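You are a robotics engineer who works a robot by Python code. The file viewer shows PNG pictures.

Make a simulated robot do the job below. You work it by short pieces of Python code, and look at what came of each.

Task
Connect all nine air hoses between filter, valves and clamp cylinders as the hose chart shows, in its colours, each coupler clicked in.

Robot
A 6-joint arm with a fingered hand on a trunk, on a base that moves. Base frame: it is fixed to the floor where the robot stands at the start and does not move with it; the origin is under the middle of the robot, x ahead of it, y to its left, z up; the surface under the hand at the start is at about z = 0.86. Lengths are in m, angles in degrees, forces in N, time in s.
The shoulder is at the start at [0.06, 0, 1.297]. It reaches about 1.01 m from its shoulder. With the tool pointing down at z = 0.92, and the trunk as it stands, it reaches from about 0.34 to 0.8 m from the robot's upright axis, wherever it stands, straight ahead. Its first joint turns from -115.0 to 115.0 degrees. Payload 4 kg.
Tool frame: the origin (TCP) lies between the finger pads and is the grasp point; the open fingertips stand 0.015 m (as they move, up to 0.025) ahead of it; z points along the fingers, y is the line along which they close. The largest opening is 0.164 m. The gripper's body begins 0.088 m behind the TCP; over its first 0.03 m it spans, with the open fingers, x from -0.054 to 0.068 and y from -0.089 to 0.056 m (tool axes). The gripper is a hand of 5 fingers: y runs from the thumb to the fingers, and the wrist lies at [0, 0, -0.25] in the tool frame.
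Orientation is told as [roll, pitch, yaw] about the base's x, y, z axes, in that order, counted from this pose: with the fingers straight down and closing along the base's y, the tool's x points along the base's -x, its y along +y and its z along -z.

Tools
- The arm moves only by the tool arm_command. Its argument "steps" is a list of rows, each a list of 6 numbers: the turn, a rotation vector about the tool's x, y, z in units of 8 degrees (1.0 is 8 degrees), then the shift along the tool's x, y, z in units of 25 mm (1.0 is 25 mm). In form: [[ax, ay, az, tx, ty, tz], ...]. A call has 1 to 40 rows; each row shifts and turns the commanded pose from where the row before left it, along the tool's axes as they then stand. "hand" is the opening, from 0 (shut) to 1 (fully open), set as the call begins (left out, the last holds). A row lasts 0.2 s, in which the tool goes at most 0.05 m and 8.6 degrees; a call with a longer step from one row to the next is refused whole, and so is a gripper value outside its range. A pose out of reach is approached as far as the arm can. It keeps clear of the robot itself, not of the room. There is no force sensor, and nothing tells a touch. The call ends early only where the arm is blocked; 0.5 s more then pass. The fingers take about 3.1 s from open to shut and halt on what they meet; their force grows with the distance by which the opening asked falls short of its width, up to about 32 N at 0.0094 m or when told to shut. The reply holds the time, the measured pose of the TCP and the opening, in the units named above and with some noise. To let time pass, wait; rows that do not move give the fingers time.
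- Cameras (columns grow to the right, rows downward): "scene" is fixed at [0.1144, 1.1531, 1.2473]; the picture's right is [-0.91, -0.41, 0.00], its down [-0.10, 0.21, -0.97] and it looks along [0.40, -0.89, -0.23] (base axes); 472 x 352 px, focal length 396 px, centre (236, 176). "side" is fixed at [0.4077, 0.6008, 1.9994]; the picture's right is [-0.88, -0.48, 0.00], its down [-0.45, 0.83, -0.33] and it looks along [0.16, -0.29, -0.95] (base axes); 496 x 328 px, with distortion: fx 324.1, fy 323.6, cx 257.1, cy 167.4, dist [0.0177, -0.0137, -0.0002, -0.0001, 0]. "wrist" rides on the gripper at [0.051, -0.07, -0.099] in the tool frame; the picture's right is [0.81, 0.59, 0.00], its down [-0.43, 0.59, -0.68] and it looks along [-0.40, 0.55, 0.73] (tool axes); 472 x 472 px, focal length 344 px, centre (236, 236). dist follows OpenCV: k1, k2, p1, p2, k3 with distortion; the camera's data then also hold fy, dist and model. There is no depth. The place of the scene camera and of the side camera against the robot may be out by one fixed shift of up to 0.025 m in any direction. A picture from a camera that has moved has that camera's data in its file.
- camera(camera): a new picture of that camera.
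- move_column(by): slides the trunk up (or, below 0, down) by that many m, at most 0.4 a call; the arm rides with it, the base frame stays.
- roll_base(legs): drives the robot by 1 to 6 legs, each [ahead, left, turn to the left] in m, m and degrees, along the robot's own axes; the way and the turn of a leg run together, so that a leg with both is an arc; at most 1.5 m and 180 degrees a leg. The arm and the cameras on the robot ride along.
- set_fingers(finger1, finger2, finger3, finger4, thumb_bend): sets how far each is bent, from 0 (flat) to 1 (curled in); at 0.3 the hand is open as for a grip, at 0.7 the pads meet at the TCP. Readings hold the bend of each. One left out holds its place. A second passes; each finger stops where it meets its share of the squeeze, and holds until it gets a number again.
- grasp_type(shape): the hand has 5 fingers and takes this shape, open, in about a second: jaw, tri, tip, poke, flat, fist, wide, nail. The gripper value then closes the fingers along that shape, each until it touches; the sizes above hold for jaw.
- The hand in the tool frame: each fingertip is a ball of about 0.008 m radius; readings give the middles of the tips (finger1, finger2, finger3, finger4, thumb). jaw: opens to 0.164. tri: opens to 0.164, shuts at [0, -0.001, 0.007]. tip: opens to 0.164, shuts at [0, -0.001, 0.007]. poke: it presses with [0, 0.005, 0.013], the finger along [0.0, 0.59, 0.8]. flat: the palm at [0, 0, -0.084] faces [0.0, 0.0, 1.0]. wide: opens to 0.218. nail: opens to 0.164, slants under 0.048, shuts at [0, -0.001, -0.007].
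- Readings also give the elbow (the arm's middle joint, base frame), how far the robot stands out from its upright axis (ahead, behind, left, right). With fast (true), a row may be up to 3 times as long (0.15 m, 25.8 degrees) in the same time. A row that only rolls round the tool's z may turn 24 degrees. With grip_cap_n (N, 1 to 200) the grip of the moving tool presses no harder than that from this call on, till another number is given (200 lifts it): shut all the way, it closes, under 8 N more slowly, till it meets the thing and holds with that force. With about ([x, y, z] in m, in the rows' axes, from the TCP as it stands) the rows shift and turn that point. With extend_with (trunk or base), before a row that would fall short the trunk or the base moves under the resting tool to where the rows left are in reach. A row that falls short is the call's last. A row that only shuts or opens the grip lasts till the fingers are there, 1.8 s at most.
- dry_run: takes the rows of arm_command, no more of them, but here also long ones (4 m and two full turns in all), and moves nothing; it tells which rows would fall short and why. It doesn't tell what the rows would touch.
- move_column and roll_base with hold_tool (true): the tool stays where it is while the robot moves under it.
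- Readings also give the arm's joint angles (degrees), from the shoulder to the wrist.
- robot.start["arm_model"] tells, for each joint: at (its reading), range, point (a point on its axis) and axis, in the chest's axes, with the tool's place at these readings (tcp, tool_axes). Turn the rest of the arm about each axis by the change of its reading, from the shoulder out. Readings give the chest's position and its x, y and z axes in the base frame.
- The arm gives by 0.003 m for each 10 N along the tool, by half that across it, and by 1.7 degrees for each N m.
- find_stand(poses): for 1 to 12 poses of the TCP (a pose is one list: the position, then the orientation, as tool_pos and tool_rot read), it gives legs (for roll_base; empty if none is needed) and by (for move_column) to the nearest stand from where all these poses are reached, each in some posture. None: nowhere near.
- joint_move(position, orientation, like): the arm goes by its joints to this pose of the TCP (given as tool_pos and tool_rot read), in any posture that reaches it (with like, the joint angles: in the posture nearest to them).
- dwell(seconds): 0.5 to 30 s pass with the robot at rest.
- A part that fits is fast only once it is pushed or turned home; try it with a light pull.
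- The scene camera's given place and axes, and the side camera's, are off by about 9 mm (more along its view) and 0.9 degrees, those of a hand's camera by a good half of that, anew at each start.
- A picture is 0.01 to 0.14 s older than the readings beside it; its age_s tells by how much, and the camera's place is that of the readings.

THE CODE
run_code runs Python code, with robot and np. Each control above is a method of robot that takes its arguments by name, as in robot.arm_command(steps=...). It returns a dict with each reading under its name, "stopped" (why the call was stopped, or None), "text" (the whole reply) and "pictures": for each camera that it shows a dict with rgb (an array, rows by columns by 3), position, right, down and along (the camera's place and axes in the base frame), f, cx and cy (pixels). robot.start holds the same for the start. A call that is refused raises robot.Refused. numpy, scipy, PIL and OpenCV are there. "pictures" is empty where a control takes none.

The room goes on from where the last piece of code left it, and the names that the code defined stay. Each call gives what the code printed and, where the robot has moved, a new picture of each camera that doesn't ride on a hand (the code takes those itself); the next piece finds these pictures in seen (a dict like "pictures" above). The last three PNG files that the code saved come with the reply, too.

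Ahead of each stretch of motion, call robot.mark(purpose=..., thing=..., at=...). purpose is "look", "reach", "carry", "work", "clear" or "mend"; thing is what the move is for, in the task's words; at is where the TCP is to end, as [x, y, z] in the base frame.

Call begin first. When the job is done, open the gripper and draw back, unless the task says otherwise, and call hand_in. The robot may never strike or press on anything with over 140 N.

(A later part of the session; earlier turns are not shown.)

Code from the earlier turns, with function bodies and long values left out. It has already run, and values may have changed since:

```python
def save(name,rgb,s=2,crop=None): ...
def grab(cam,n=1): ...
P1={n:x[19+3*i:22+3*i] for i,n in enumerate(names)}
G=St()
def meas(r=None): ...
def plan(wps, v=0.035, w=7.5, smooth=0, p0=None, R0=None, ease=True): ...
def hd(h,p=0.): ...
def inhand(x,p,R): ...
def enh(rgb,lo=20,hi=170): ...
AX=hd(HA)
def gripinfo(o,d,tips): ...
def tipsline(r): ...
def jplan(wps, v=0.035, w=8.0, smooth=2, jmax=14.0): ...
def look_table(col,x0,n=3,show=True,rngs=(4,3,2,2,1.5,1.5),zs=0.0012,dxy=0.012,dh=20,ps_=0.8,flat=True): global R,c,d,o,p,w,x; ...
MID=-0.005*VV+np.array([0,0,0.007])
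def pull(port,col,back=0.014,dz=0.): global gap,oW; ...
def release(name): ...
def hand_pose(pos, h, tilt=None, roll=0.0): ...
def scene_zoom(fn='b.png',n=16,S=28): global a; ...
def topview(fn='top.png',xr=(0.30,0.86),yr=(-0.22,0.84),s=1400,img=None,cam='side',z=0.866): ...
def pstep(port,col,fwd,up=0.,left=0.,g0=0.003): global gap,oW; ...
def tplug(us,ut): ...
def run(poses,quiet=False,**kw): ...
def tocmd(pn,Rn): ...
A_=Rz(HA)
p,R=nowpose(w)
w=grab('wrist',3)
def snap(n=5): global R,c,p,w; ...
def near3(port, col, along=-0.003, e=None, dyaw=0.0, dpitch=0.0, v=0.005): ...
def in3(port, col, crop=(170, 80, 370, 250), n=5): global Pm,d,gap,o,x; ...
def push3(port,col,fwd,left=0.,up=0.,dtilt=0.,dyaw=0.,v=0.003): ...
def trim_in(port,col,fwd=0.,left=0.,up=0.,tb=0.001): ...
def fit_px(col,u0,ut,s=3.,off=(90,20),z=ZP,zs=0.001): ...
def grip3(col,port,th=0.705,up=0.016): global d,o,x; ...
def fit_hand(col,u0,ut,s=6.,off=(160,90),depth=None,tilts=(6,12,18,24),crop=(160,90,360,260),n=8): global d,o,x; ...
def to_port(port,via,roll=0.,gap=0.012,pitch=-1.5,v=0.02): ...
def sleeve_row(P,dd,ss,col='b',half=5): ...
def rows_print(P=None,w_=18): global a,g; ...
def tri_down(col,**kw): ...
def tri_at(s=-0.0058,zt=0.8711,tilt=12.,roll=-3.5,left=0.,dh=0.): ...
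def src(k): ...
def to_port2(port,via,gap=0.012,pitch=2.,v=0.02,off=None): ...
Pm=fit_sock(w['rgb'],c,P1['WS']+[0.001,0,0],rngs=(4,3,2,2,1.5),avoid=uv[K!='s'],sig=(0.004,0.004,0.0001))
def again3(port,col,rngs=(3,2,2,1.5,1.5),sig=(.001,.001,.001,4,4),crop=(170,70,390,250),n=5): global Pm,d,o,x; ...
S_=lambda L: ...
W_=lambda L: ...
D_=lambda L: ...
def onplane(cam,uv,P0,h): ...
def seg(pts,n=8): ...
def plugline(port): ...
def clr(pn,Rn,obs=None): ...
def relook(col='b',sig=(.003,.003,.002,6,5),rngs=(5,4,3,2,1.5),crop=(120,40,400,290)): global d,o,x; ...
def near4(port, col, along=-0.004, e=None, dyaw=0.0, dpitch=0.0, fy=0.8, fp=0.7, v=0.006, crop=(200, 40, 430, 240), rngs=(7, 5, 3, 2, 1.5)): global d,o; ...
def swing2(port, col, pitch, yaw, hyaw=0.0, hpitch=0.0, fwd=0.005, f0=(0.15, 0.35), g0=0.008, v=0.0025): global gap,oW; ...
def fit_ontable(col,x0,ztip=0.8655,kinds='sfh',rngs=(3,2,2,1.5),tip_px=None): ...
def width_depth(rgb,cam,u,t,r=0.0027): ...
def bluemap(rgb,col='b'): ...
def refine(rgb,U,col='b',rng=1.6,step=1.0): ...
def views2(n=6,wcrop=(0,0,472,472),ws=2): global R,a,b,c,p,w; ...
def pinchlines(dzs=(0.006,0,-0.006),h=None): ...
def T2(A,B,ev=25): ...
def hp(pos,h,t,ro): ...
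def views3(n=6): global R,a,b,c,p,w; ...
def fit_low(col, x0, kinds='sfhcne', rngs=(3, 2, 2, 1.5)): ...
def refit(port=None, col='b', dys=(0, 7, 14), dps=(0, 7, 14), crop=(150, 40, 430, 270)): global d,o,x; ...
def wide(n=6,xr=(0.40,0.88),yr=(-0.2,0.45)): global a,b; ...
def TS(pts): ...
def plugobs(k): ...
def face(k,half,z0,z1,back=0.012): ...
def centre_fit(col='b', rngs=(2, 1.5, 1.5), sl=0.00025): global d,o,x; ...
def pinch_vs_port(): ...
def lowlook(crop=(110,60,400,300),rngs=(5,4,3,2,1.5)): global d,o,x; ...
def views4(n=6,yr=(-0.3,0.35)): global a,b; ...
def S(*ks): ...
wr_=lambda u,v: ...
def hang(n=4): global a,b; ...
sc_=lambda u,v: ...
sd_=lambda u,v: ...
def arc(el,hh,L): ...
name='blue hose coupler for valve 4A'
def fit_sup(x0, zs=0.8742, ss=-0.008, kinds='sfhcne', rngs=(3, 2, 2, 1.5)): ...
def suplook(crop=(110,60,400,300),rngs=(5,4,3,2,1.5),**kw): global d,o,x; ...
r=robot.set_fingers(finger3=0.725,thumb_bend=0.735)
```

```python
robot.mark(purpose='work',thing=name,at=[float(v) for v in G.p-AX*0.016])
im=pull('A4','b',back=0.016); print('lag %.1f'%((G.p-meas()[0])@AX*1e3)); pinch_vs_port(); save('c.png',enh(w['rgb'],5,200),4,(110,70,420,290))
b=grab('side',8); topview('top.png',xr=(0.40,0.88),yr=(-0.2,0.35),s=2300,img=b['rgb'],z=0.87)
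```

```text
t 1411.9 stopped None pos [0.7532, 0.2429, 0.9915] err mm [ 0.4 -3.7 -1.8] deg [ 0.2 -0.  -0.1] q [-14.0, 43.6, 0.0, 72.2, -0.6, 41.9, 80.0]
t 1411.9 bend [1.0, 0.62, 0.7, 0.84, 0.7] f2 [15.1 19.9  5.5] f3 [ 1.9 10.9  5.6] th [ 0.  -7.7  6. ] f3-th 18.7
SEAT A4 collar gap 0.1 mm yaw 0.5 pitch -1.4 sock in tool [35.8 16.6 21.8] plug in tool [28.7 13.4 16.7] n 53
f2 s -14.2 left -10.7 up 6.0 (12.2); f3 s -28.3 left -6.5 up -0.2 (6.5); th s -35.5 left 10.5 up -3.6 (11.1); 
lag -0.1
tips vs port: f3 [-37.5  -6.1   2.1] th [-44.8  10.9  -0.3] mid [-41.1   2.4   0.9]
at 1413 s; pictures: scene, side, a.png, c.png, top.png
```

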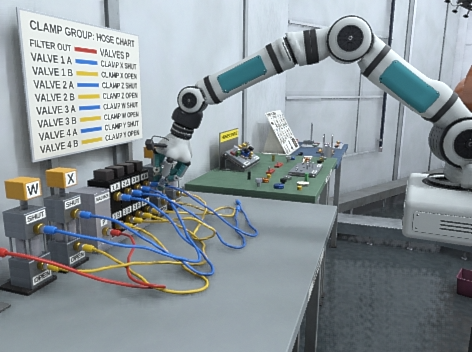

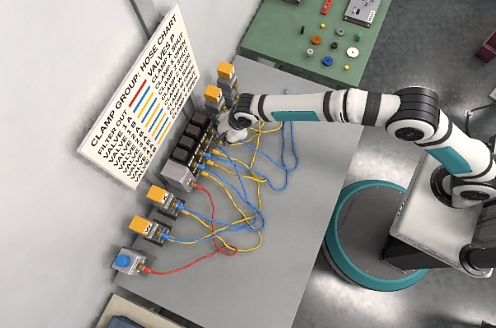

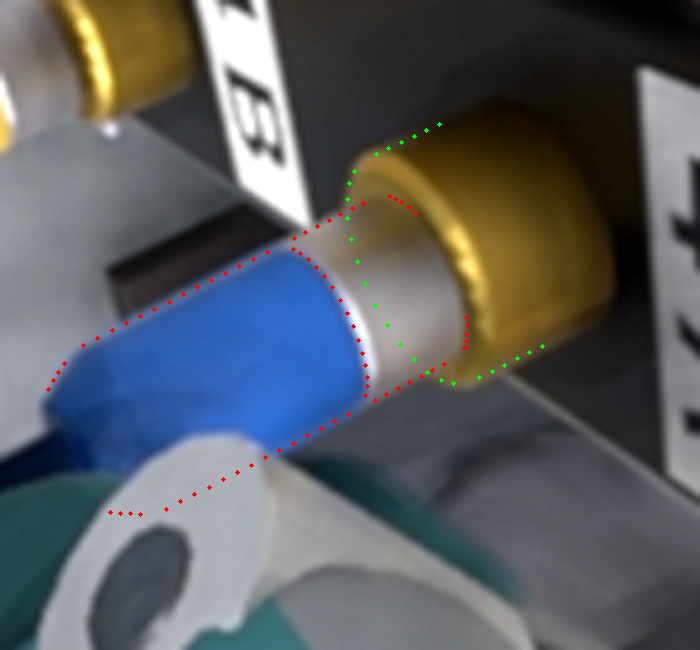

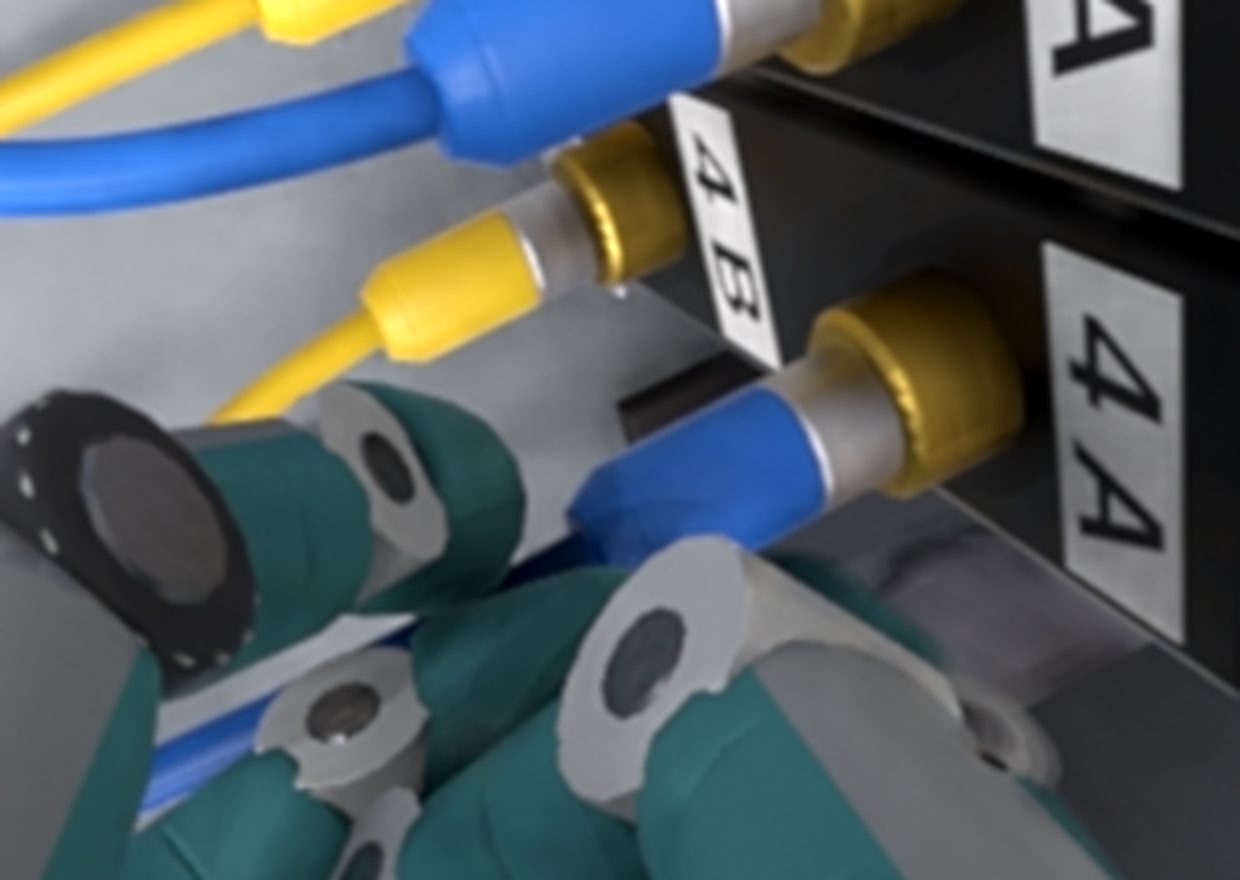

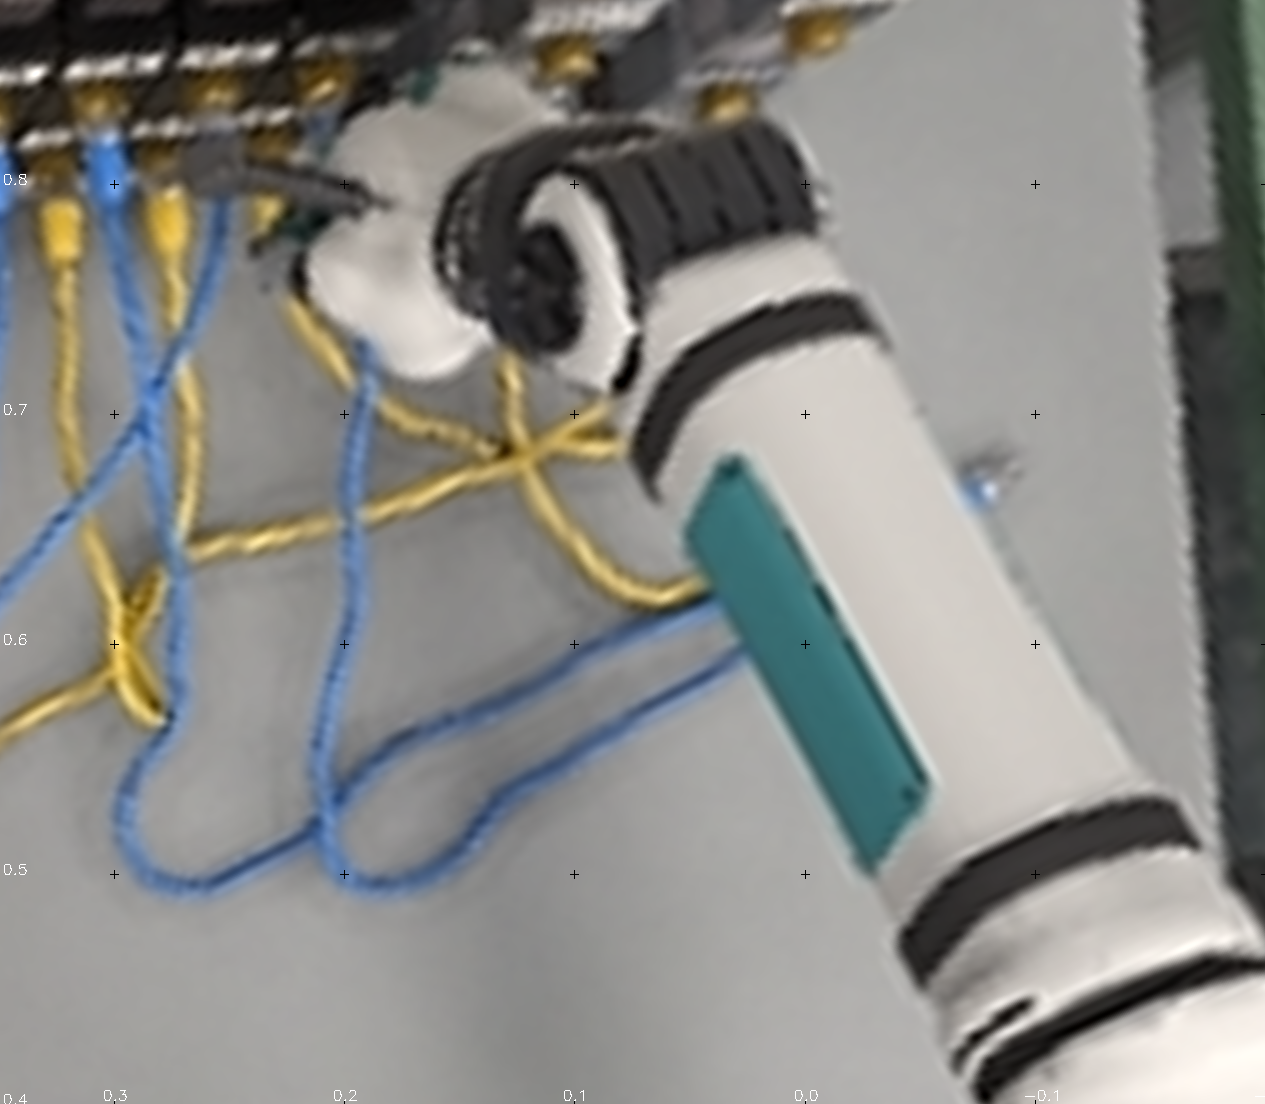

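```python
release(name); name='blue hose coupler for clamp Y SHUT'
x=tplug((968,503),(1010,462)); x[3]=-53; print(x.round(4))
Mn=x[:3]-0.031*hd(x[3],x[4]); pg,Rg=hand_pose(Mn+[0,0,0.036],x[3]+2,22,2)
robot.mark(purpose='reach',thing=name,at=[float(v) for v in hand_pose(Mn,x[3]+2,22,2)[0]])
ps=jplan([(G.p-AX*0.008+[0,0,0.028],G.R,0.012,'L'),(G.p-AX*0.035+[0,-0.012,0.055],G.R,0.022,'L'),hp((0.675,0.08,1.01),-24,22,2),(pg+[-0.006,0.008,0.03],Rg),(pg,Rg,0.014,'L')],v=0.035,smooth=1.5)
r=run(ps); tipsline(r)
snap(4); save('a.png',w['rgb'],2.5); a=grab('scene',10); save('b.png',a['rgb'],10,(175,150,295,260)); b=grab('side',8); topview('top.png',xr=(0.40,0.88),yr=(-0.2,0.35),s=2300,img=b['rgb'],z=0.87)
```

```text
t 1413.8 bend [1.0, 0.6, 0.66, 0.84, 0.66] f2 [17.2 22.2  5.8] f3 [-8.9 14.1  5.9] th [  0.2 -14.2   5.8] f3-th 29.7
[  0.6693  -0.0791   0.8685 -53.       0.    ]
rows 18 qmin [-14.  28.  71. -28.  32.  80.] qmax [  5.  44.  98.  -1.  44. 140.]  zmin 0.912 zmax 1.044
t 1417.7 stopped None pos [0.6513, -0.0566, 0.911] err mm [ 0.8 -1.8 -1.2] deg [ 0.4 -0.1 -0. ] q [5.5, 36.8, 0.0, 97.1, -27.0, 31.7, 139.3]
t 1417.7 bend [1.0, 0.6, 0.66, 0.84, 0.66] f2 [17.2 22.2  5.8] f3 [-9.8 12.7  6.8] th [ -0.4 -16.    6.1] f3-th 30.2
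at 1418 s; pictures: scene, side, a.png, b.png, top.png
```

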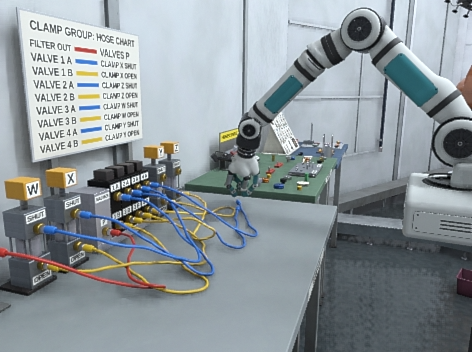

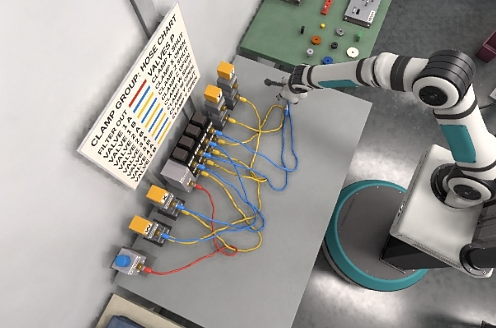

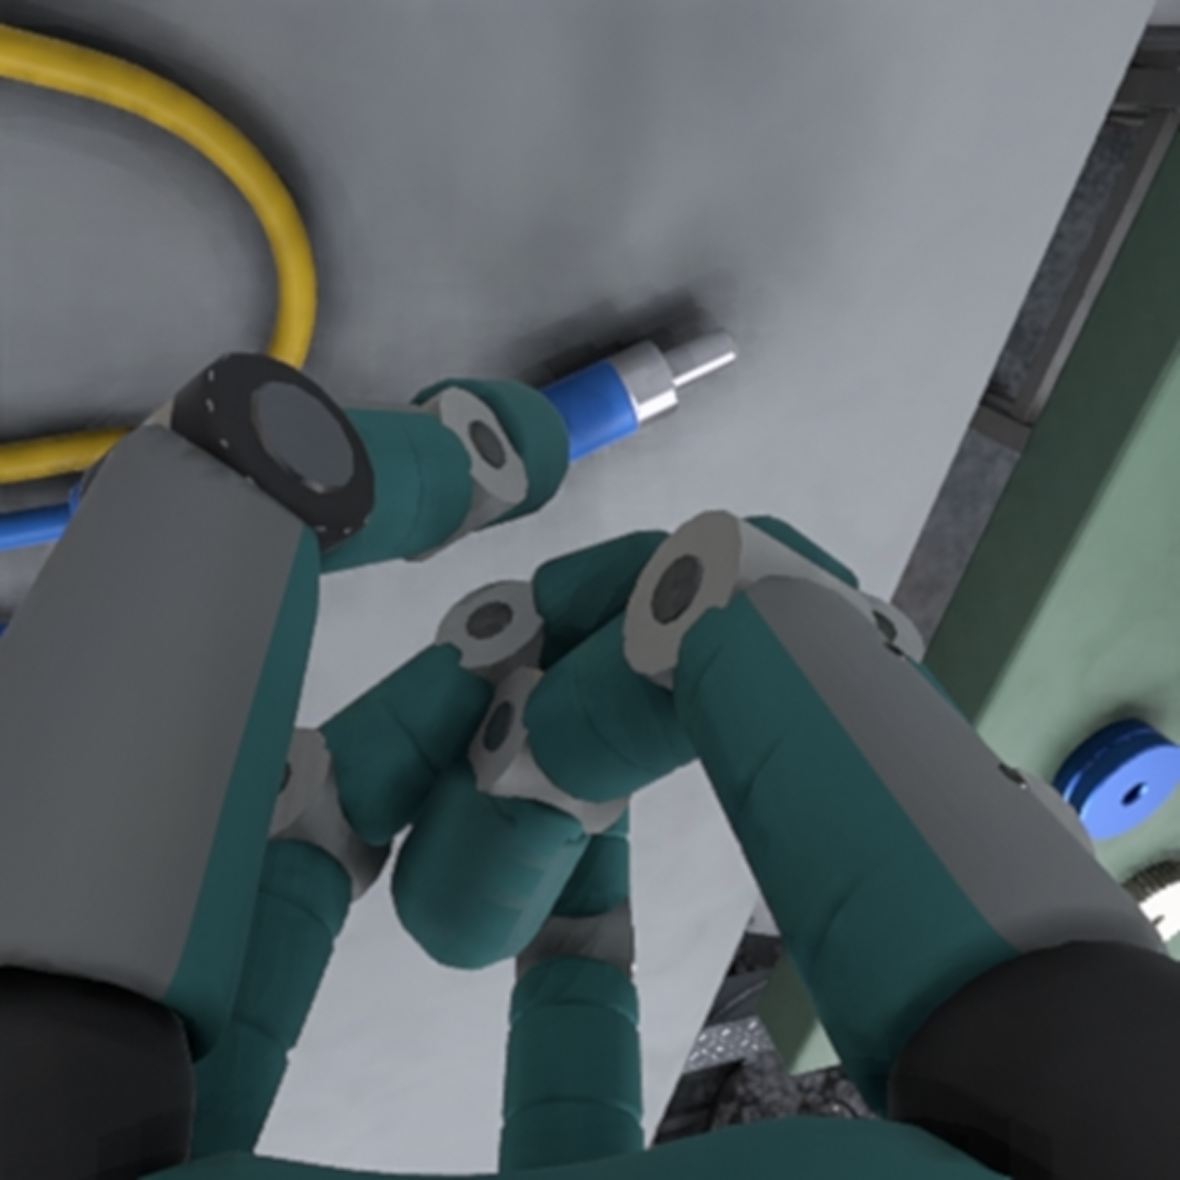

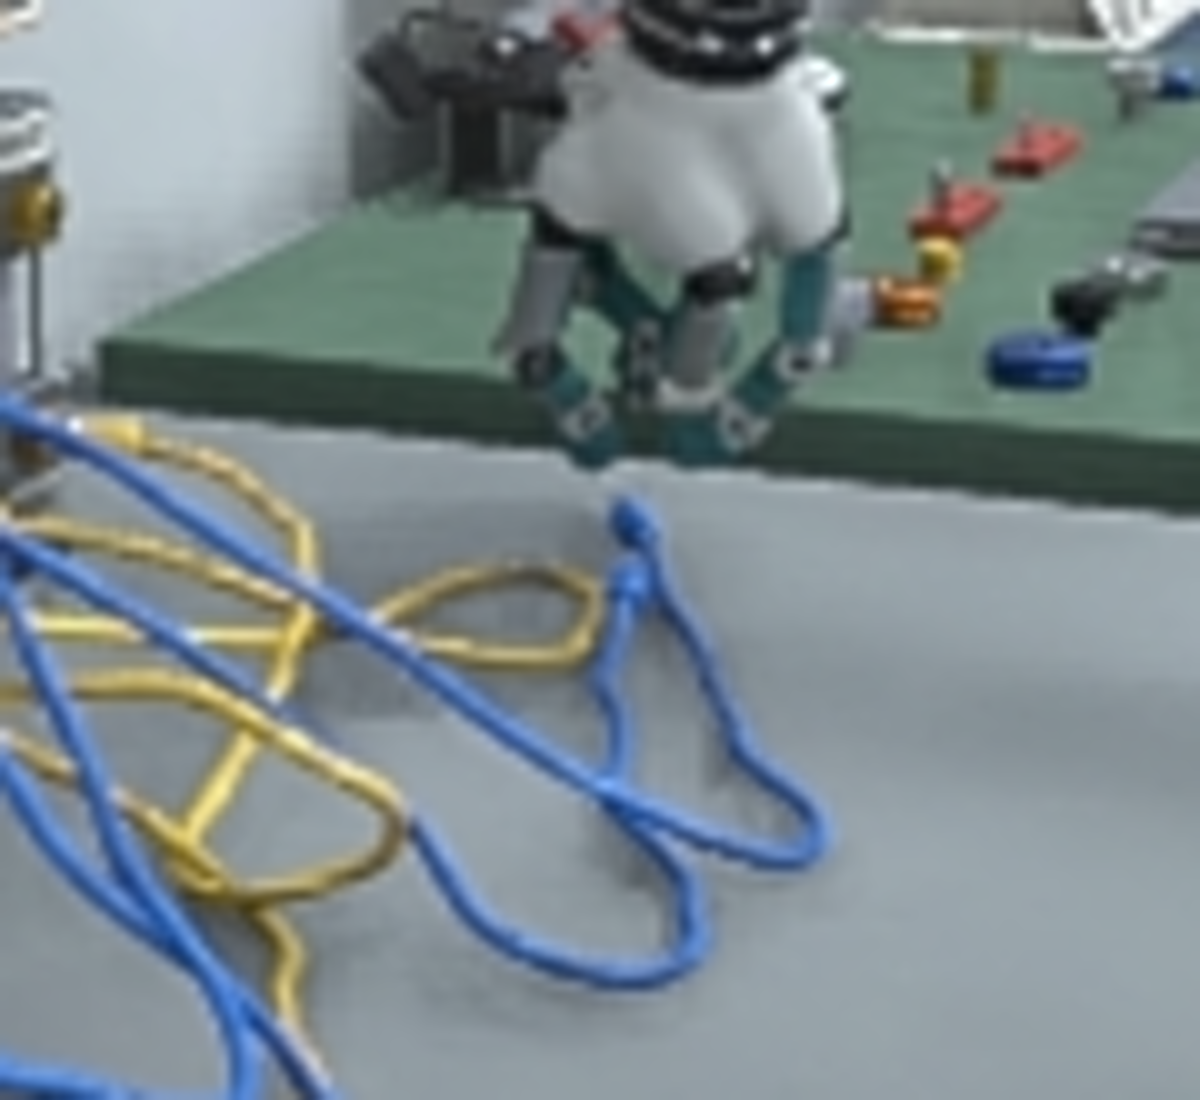

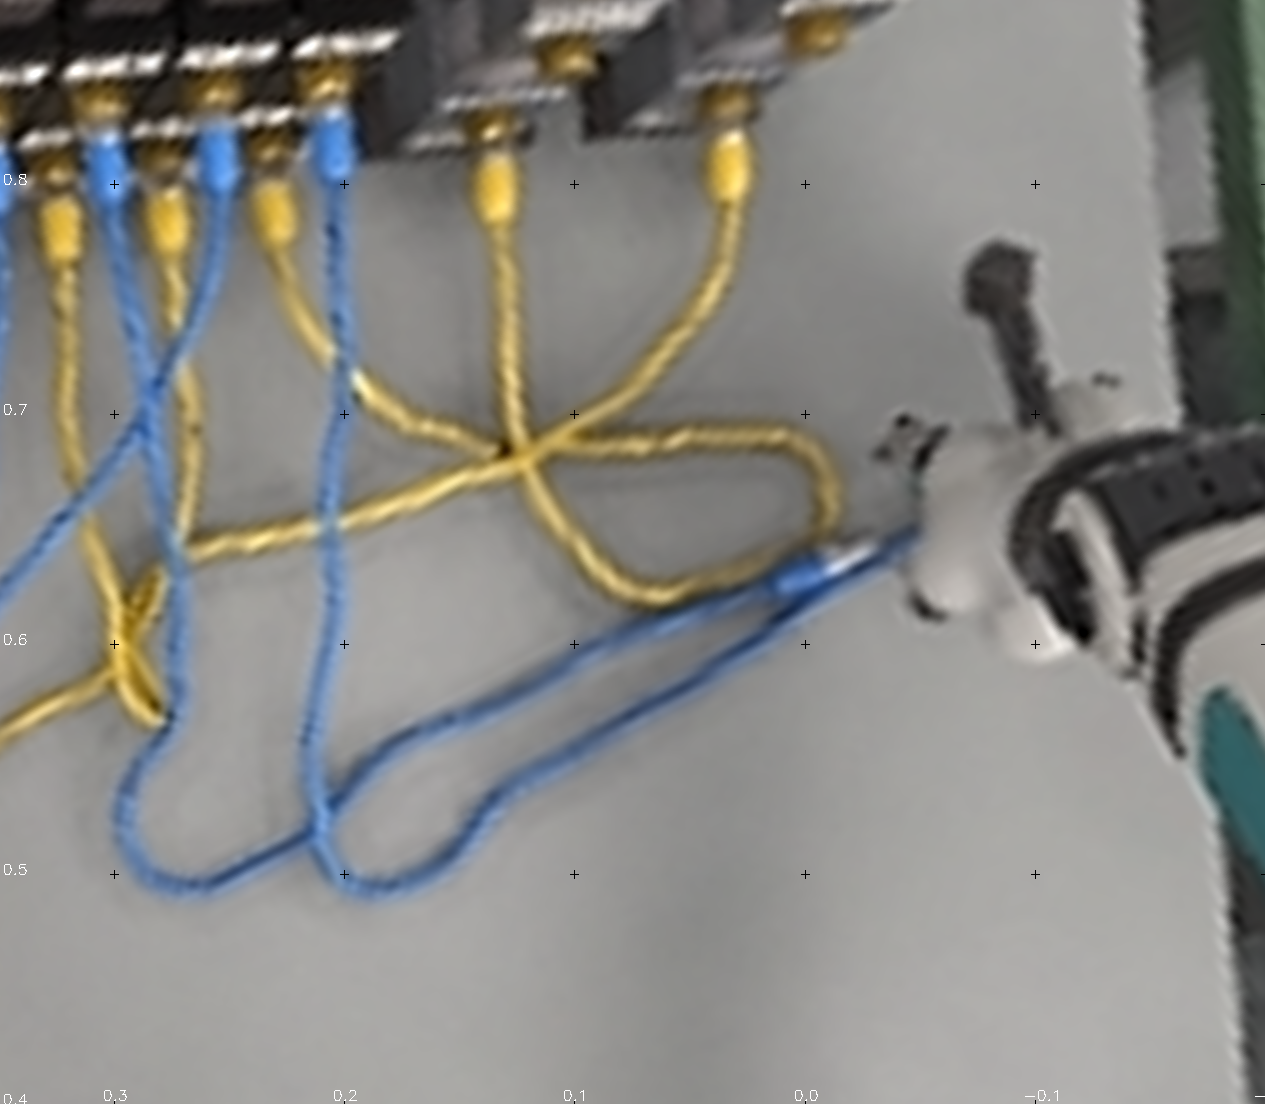

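```python
look_table('b',x,n=5,zs=0.003,ps_=4,flat=False); y=fit_low('b',x); print(y.round(4),'neck z %.4f'%(y[:3]-0.030*hd(*y[3:]))[2])
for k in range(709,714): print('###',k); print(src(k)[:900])
a=grab('scene',24); save('b.png',a['rgb'],24,(215,190,260,225)); b=grab('side',16); topview('top.png',xr=(0.58,0.72),yr=(-0.08,0.08),s=7000,img=b['rgb'],z=0.868)
```

```text
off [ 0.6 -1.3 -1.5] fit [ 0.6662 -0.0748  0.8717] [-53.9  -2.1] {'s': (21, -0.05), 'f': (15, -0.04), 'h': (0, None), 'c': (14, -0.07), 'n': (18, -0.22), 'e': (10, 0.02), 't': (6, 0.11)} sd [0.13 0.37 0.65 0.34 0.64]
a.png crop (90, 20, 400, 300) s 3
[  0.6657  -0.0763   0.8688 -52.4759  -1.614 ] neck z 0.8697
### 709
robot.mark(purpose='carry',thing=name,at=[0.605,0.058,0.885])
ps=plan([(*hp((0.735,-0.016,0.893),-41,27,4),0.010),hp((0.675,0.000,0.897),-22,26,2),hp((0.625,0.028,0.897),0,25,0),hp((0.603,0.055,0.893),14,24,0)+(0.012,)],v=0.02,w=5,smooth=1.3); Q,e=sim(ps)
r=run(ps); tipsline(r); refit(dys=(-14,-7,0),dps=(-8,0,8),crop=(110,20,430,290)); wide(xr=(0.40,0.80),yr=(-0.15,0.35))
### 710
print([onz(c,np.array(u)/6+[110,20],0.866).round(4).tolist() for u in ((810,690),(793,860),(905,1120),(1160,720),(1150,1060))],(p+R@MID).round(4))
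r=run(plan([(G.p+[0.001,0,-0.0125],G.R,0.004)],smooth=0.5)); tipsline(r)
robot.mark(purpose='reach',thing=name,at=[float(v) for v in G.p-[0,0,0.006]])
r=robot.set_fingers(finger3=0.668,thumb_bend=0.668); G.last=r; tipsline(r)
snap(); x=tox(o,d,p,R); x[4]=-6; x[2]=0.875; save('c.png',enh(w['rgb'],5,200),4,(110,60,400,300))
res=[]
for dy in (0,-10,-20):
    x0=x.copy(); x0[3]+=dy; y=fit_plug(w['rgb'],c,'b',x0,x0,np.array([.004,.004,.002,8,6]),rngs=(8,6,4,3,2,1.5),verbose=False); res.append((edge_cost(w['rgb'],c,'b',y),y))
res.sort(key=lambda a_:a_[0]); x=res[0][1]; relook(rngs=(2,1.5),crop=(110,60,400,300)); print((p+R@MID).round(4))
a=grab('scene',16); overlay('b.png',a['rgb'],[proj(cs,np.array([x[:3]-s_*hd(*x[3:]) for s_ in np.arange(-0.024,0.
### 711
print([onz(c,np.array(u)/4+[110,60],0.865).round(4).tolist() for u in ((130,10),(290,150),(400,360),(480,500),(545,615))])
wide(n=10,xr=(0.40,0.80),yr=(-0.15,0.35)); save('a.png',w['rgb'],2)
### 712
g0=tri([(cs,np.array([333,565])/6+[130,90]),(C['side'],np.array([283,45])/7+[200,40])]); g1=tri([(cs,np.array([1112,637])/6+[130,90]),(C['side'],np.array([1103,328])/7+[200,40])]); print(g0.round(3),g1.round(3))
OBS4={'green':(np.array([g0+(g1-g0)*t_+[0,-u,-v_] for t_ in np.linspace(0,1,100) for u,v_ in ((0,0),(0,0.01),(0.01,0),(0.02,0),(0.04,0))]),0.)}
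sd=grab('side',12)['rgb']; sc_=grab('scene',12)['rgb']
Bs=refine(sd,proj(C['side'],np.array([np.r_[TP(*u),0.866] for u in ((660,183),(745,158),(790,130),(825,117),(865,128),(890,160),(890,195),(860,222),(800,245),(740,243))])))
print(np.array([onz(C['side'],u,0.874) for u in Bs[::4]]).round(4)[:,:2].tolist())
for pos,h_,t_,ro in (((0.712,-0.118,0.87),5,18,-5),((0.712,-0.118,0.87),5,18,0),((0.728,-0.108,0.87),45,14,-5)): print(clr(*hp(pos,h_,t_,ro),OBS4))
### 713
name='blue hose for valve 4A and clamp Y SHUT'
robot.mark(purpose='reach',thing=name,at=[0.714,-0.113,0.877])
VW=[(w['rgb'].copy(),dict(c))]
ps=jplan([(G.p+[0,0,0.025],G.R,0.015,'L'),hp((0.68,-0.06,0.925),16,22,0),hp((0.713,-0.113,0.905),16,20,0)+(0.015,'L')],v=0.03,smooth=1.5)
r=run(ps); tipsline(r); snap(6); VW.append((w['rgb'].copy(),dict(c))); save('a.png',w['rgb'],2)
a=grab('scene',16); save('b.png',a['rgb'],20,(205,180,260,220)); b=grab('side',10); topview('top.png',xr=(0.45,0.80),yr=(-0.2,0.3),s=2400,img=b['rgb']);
at 1418 s; pictures: a.png, b.png, top.png
```

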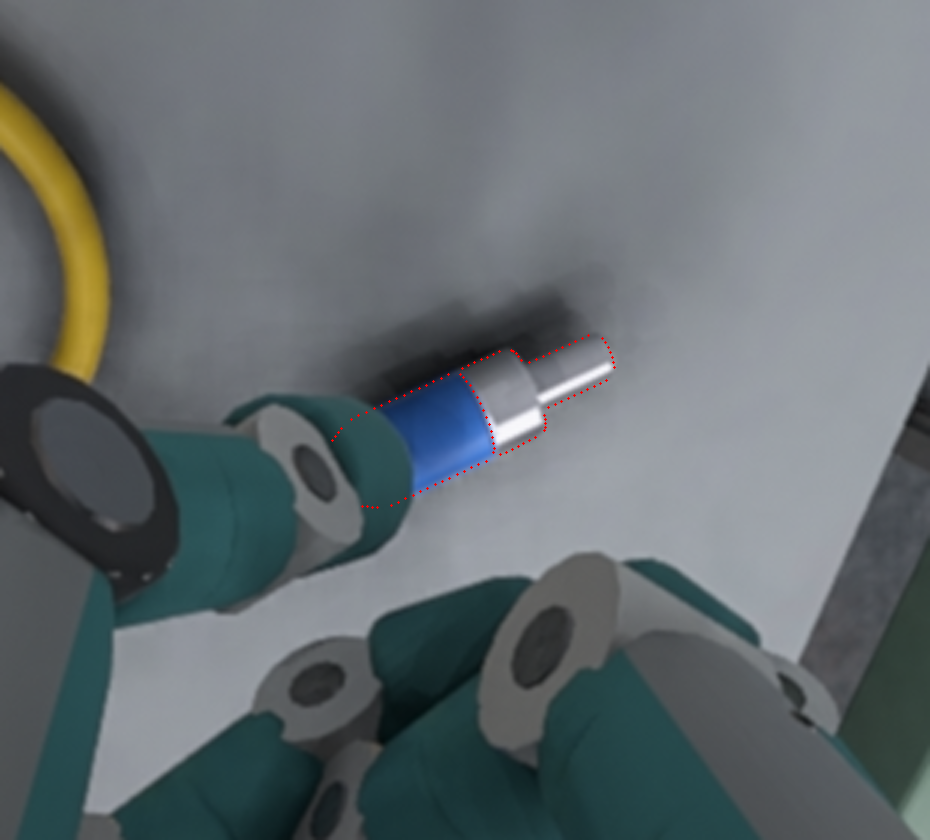

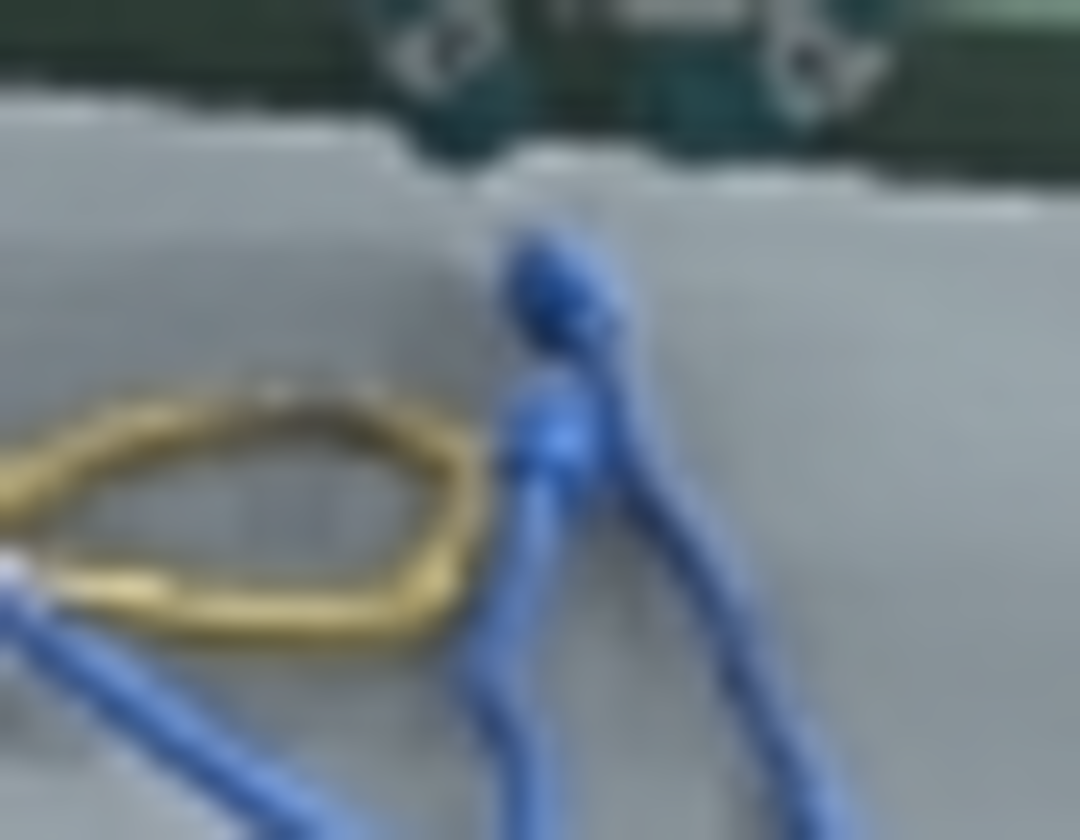

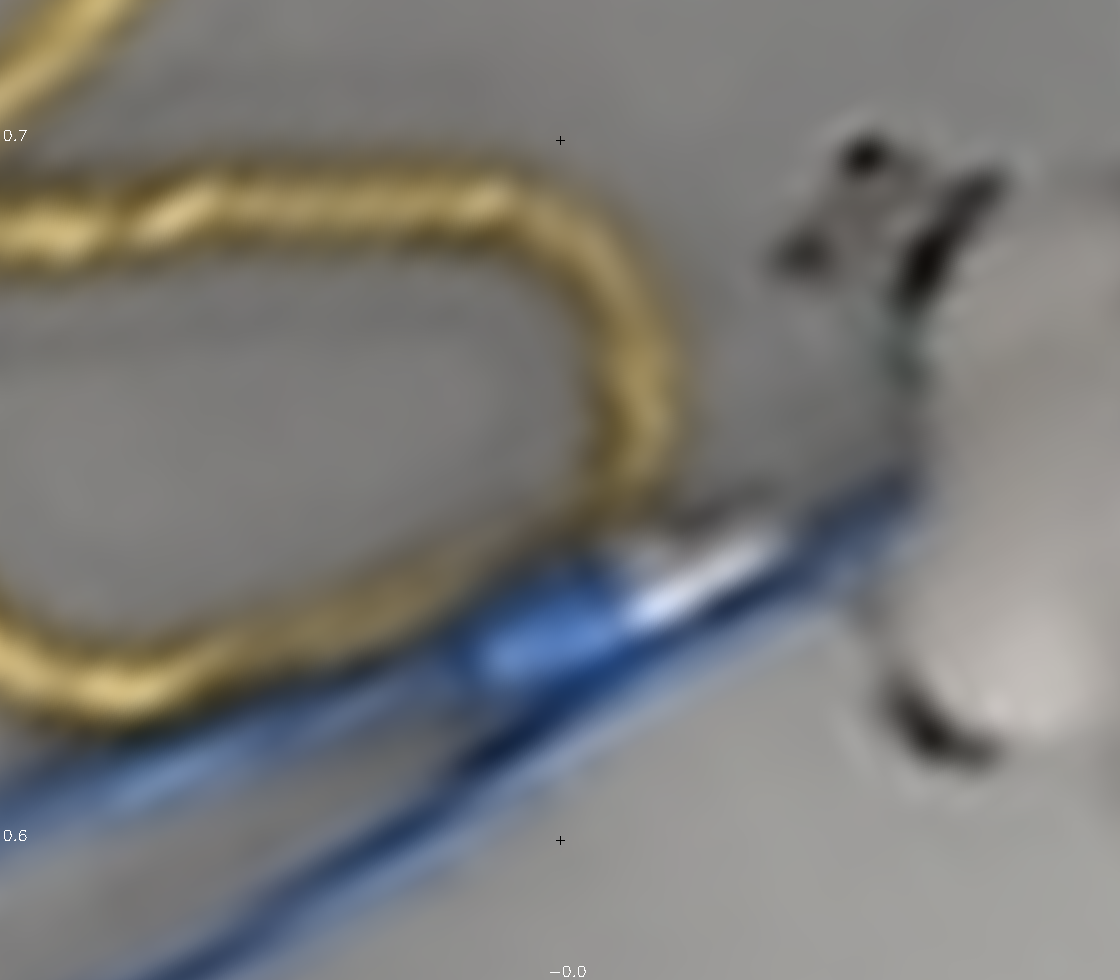

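```python
x=y.copy(); M=x[:3]-0.0305*hd(x[3]); M[2]=0.8695
pg,Rg=tocmd(*hand_pose(M,x[3]+1,22,2)); pg=pg+[0,0,0.0003]
r=run(plan([(pg+[0,0,0.010],Rg,0.009),(pg,Rg,0.004)],smooth=1)); tipsline(r); lowlook()
```

```text
t 1419.3 stopped None pos [0.6461, -0.0523, 0.878] err mm [-0.2 -1.1 -1. ] deg [ 0.3 -0.3  0. ] q [4.9, 39.8, 0.0, 97.9, -31.1, 29.0, 144.8]
t 1419.3 bend [1.0, 0.6, 0.66, 0.84, 0.66] f2 [17.2 22.2  5.8] f3 [-8.4 12.4  6.4] th [ -0.4 -16.    6.1] f3-th 29.5
[  0.6651  -0.0772   0.8689 -52.5953  -1.9877] pinch [ 0.6462 -0.0516  0.8709] [0.8706 0.8715] off [-0.3 -0.8 -0.4]
f2 s -8.0 left -14.9 up 12.7 (19.6); f3 s -32.8 left -14.0 up 1.0 (14.0); th s -34.6 left 15.4 up 0.8 (15.5); 
a.png crop (110, 60, 400, 300) s 4
at 1419 s; pictures: scene, side, a.png
```

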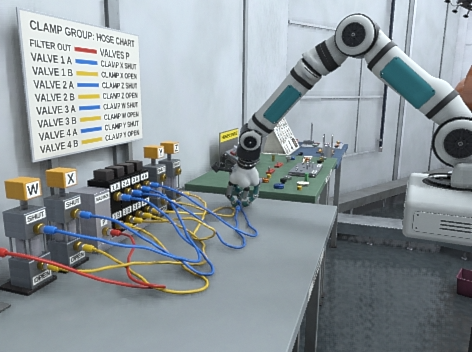

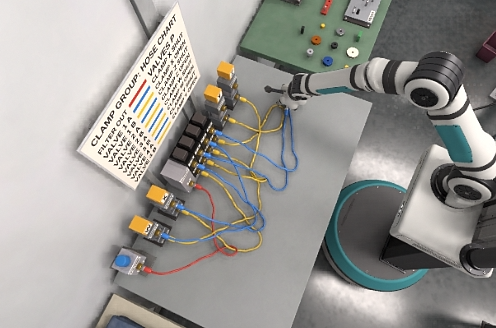

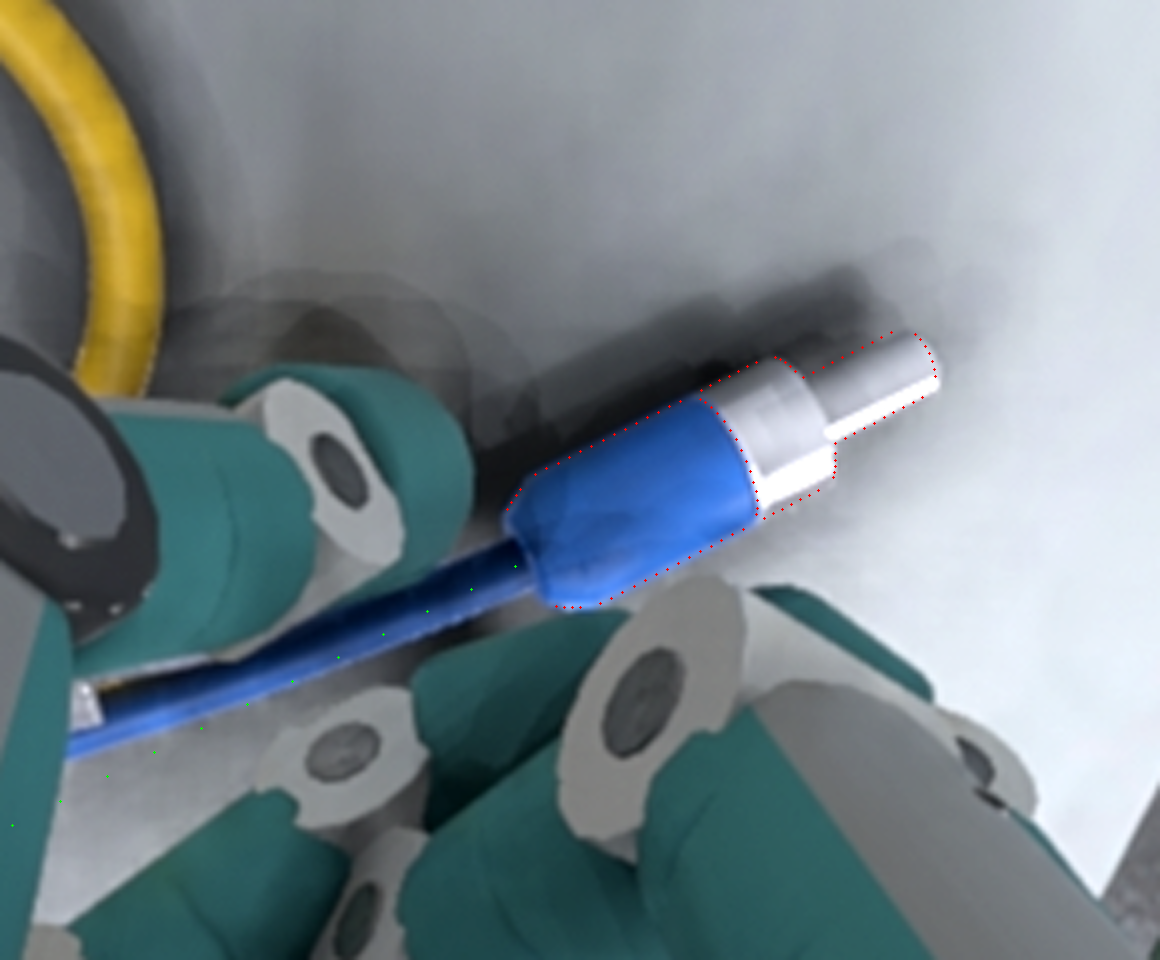

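```python
lf=np.cross([0,0,1.],hd(x[3]))
r=run(plan([(G.p+hd(x[3])*0.0028+[0,0,0.0003],G.R,0.003),(G.p+hd(x[3])*0.0028+[0,0,-0.0018],G.R,0.002)])); tipsline(r); print((np.array(r['fingertips'])@meas()[1].T+meas()[0])[[2,4],2])
r=robot.set_fingers(finger3=0.718,thumb_bend=0.707); G.last=r; tipsline(r)
lowlook(rngs=(4,3,2,1.5)); save('b.png',enh(w['rgb'],5,170),4,(110,60,400,300))
```

```text
t 1420.4 stopped None pos [0.6481, -0.0547, 0.8775] err mm [ 0.1 -1.2  0.3] deg [ 0.3 -0.3  0. ] q [5.1, 40.1, 0.0, 97.4, -30.9, 29.0, 144.3]
t 1420.4 bend [1.0, 0.6, 0.67, 0.84, 0.66] f2 [17.2 22.2  5.8] f3 [-8.4 12.4  6.4] th [ -0.4 -16.    6.1] f3-th 29.5
[0.86950562 0.87038114]
t 1421.7 bend [1.0, 0.6, 0.7, 0.84, 0.7] f2 [17.2 22.2  5.8] f3 [-4.2  6.7  6.4] th [ 0.3 -8.3  7.8] f3-th 15.7
[  0.6674  -0.0775   0.8691 -50.6361   1.5989] pinch [ 0.6499 -0.0533  0.87  ] [0.8707 0.8699] off [ 1.6 -0.3  0.5]
f2 s -5.8 left -14.5 up 12.1 (18.9); f3 s -29.0 left -6.0 up 2.7 (6.6); th s -28.6 left 9.7 up 1.2 (9.7); 
a.png crop (110, 60, 400, 300) s 4
at 1422 s; pictures: scene, side, a.png, b.png
```

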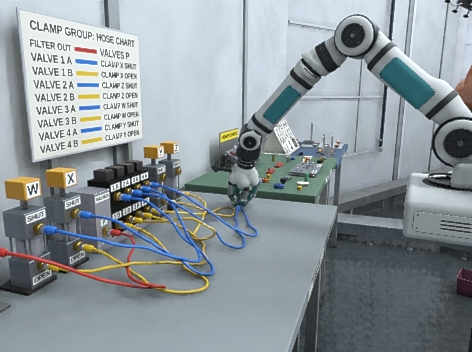

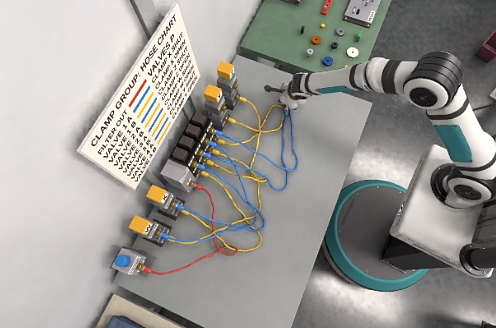

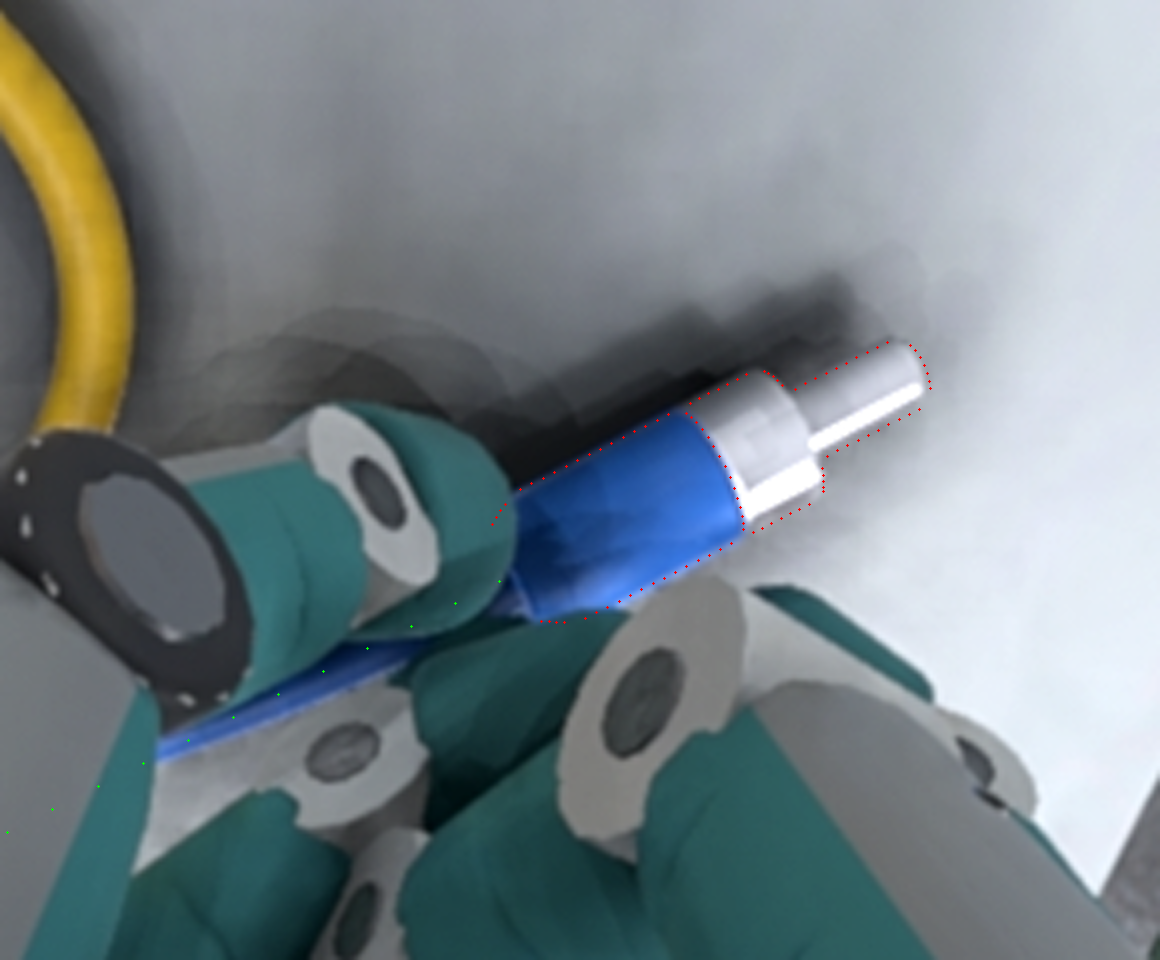

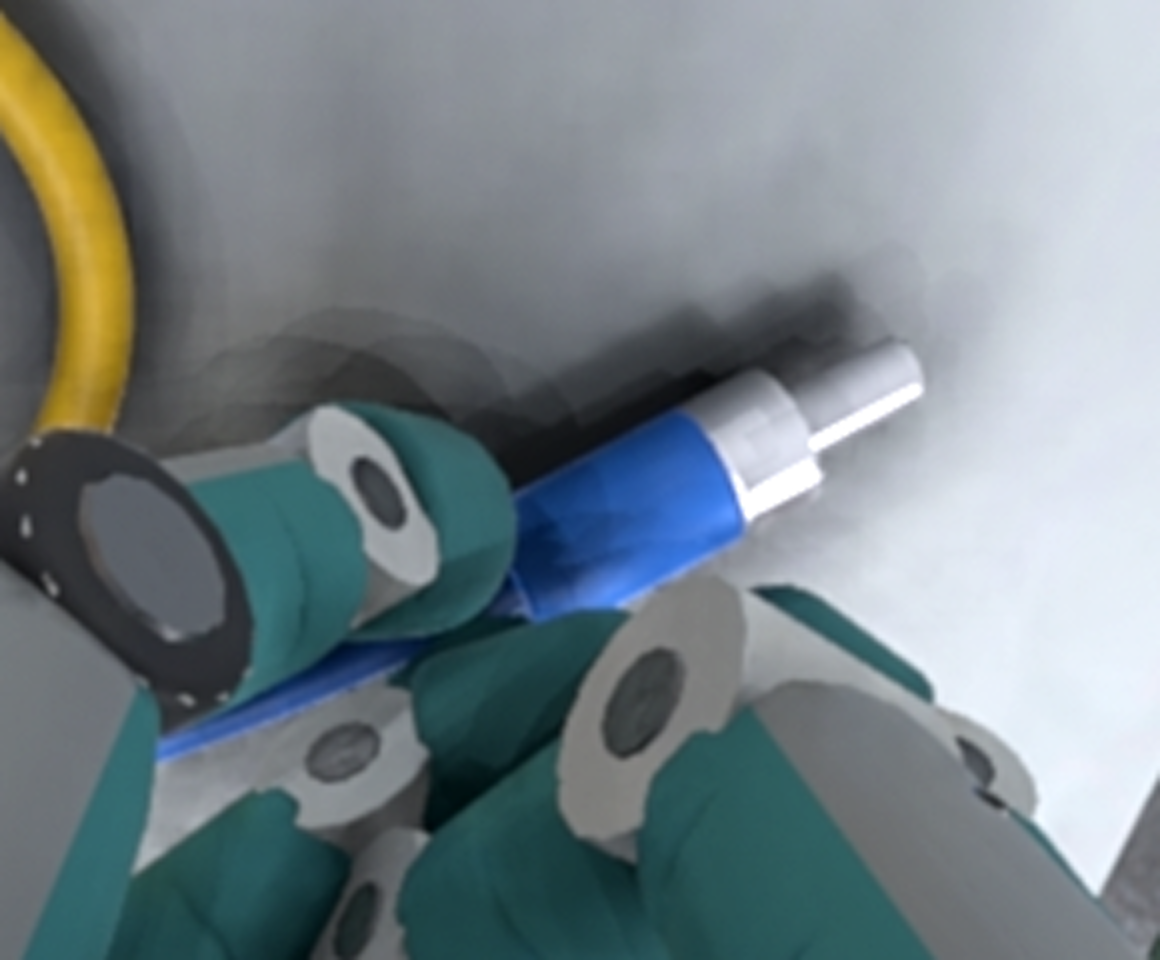

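```python
robot.mark(purpose='reach',thing=name,at=[float(v) for v in G.p+hd(x[3])*0.017])
r=robot.set_fingers(finger3=0.64,thumb_bend=0.645); G.last=r; tipsline(r)
snap(); x=fit_low('b',x,rngs=(5,4,3,2,1.5)); print(x.round(4)); gripinfo(*inhand(x,p,R),G.last['fingertips'])
M=x[:3]-0.0125*hd(x[3]); M[2]=0.8705
pg,Rg=hand_pose(M,x[3]+1,20,2); pg=pg-np.array([0.0003,-0.0008,-0.0003])
r=run(plan([((G.p+pg)/2+[0,0,0.003],Rg,0.005),(pg,Rg,0.004)],smooth=0.5)); tipsline(r); lowlook()
```

```text
t 1423.0 bend [1.0, 0.6, 0.66, 0.84, 0.62] f2 [17.2 22.2  5.8] f3 [-8.7 15.3  5.3] th [  0.4 -20.3   4.3] f3-th 36.8
[  0.6656  -0.076    0.8693 -52.7936  -4.8777]
f2 s -5.4 left -15.8 up 10.2 (18.8); f3 s -29.5 left -17.9 up -1.5 (18.0); th s -33.0 left 18.7 up -1.7 (18.8); 
t 1424.5 stopped None pos [0.6583, -0.0663, 0.8783] err mm [ 0.6 -0.4 -0.1] deg [ 0.1 -0.2 -0.2] q [6.9, 41.8, 0.0, 93.5, -24.7, 31.2, 137.3]
t 1424.5 bend [1.0, 0.6, 0.67, 0.84, 0.62] f2 [17.2 22.2  5.8] f3 [-6.5 11.9  6.7] th [  0.4 -20.3   4.3] f3-th 33.0
[  0.6664  -0.0754   0.8685 -51.7578   0.0341] pinch [ 0.6584 -0.0656  0.8703] [0.8703 0.8727] off [ 0.6 -0.4 -0.5]
f2 s 11.6 left -16.2 up 11.9 (20.1); f3 s -12.3 left -13.6 up 2.3 (13.8); th s -16.1 left 19.2 up 3.4 (19.5); 
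a.png crop (110, 60, 400, 300) s 4
at 1425 s; pictures: scene, side, a.png
```

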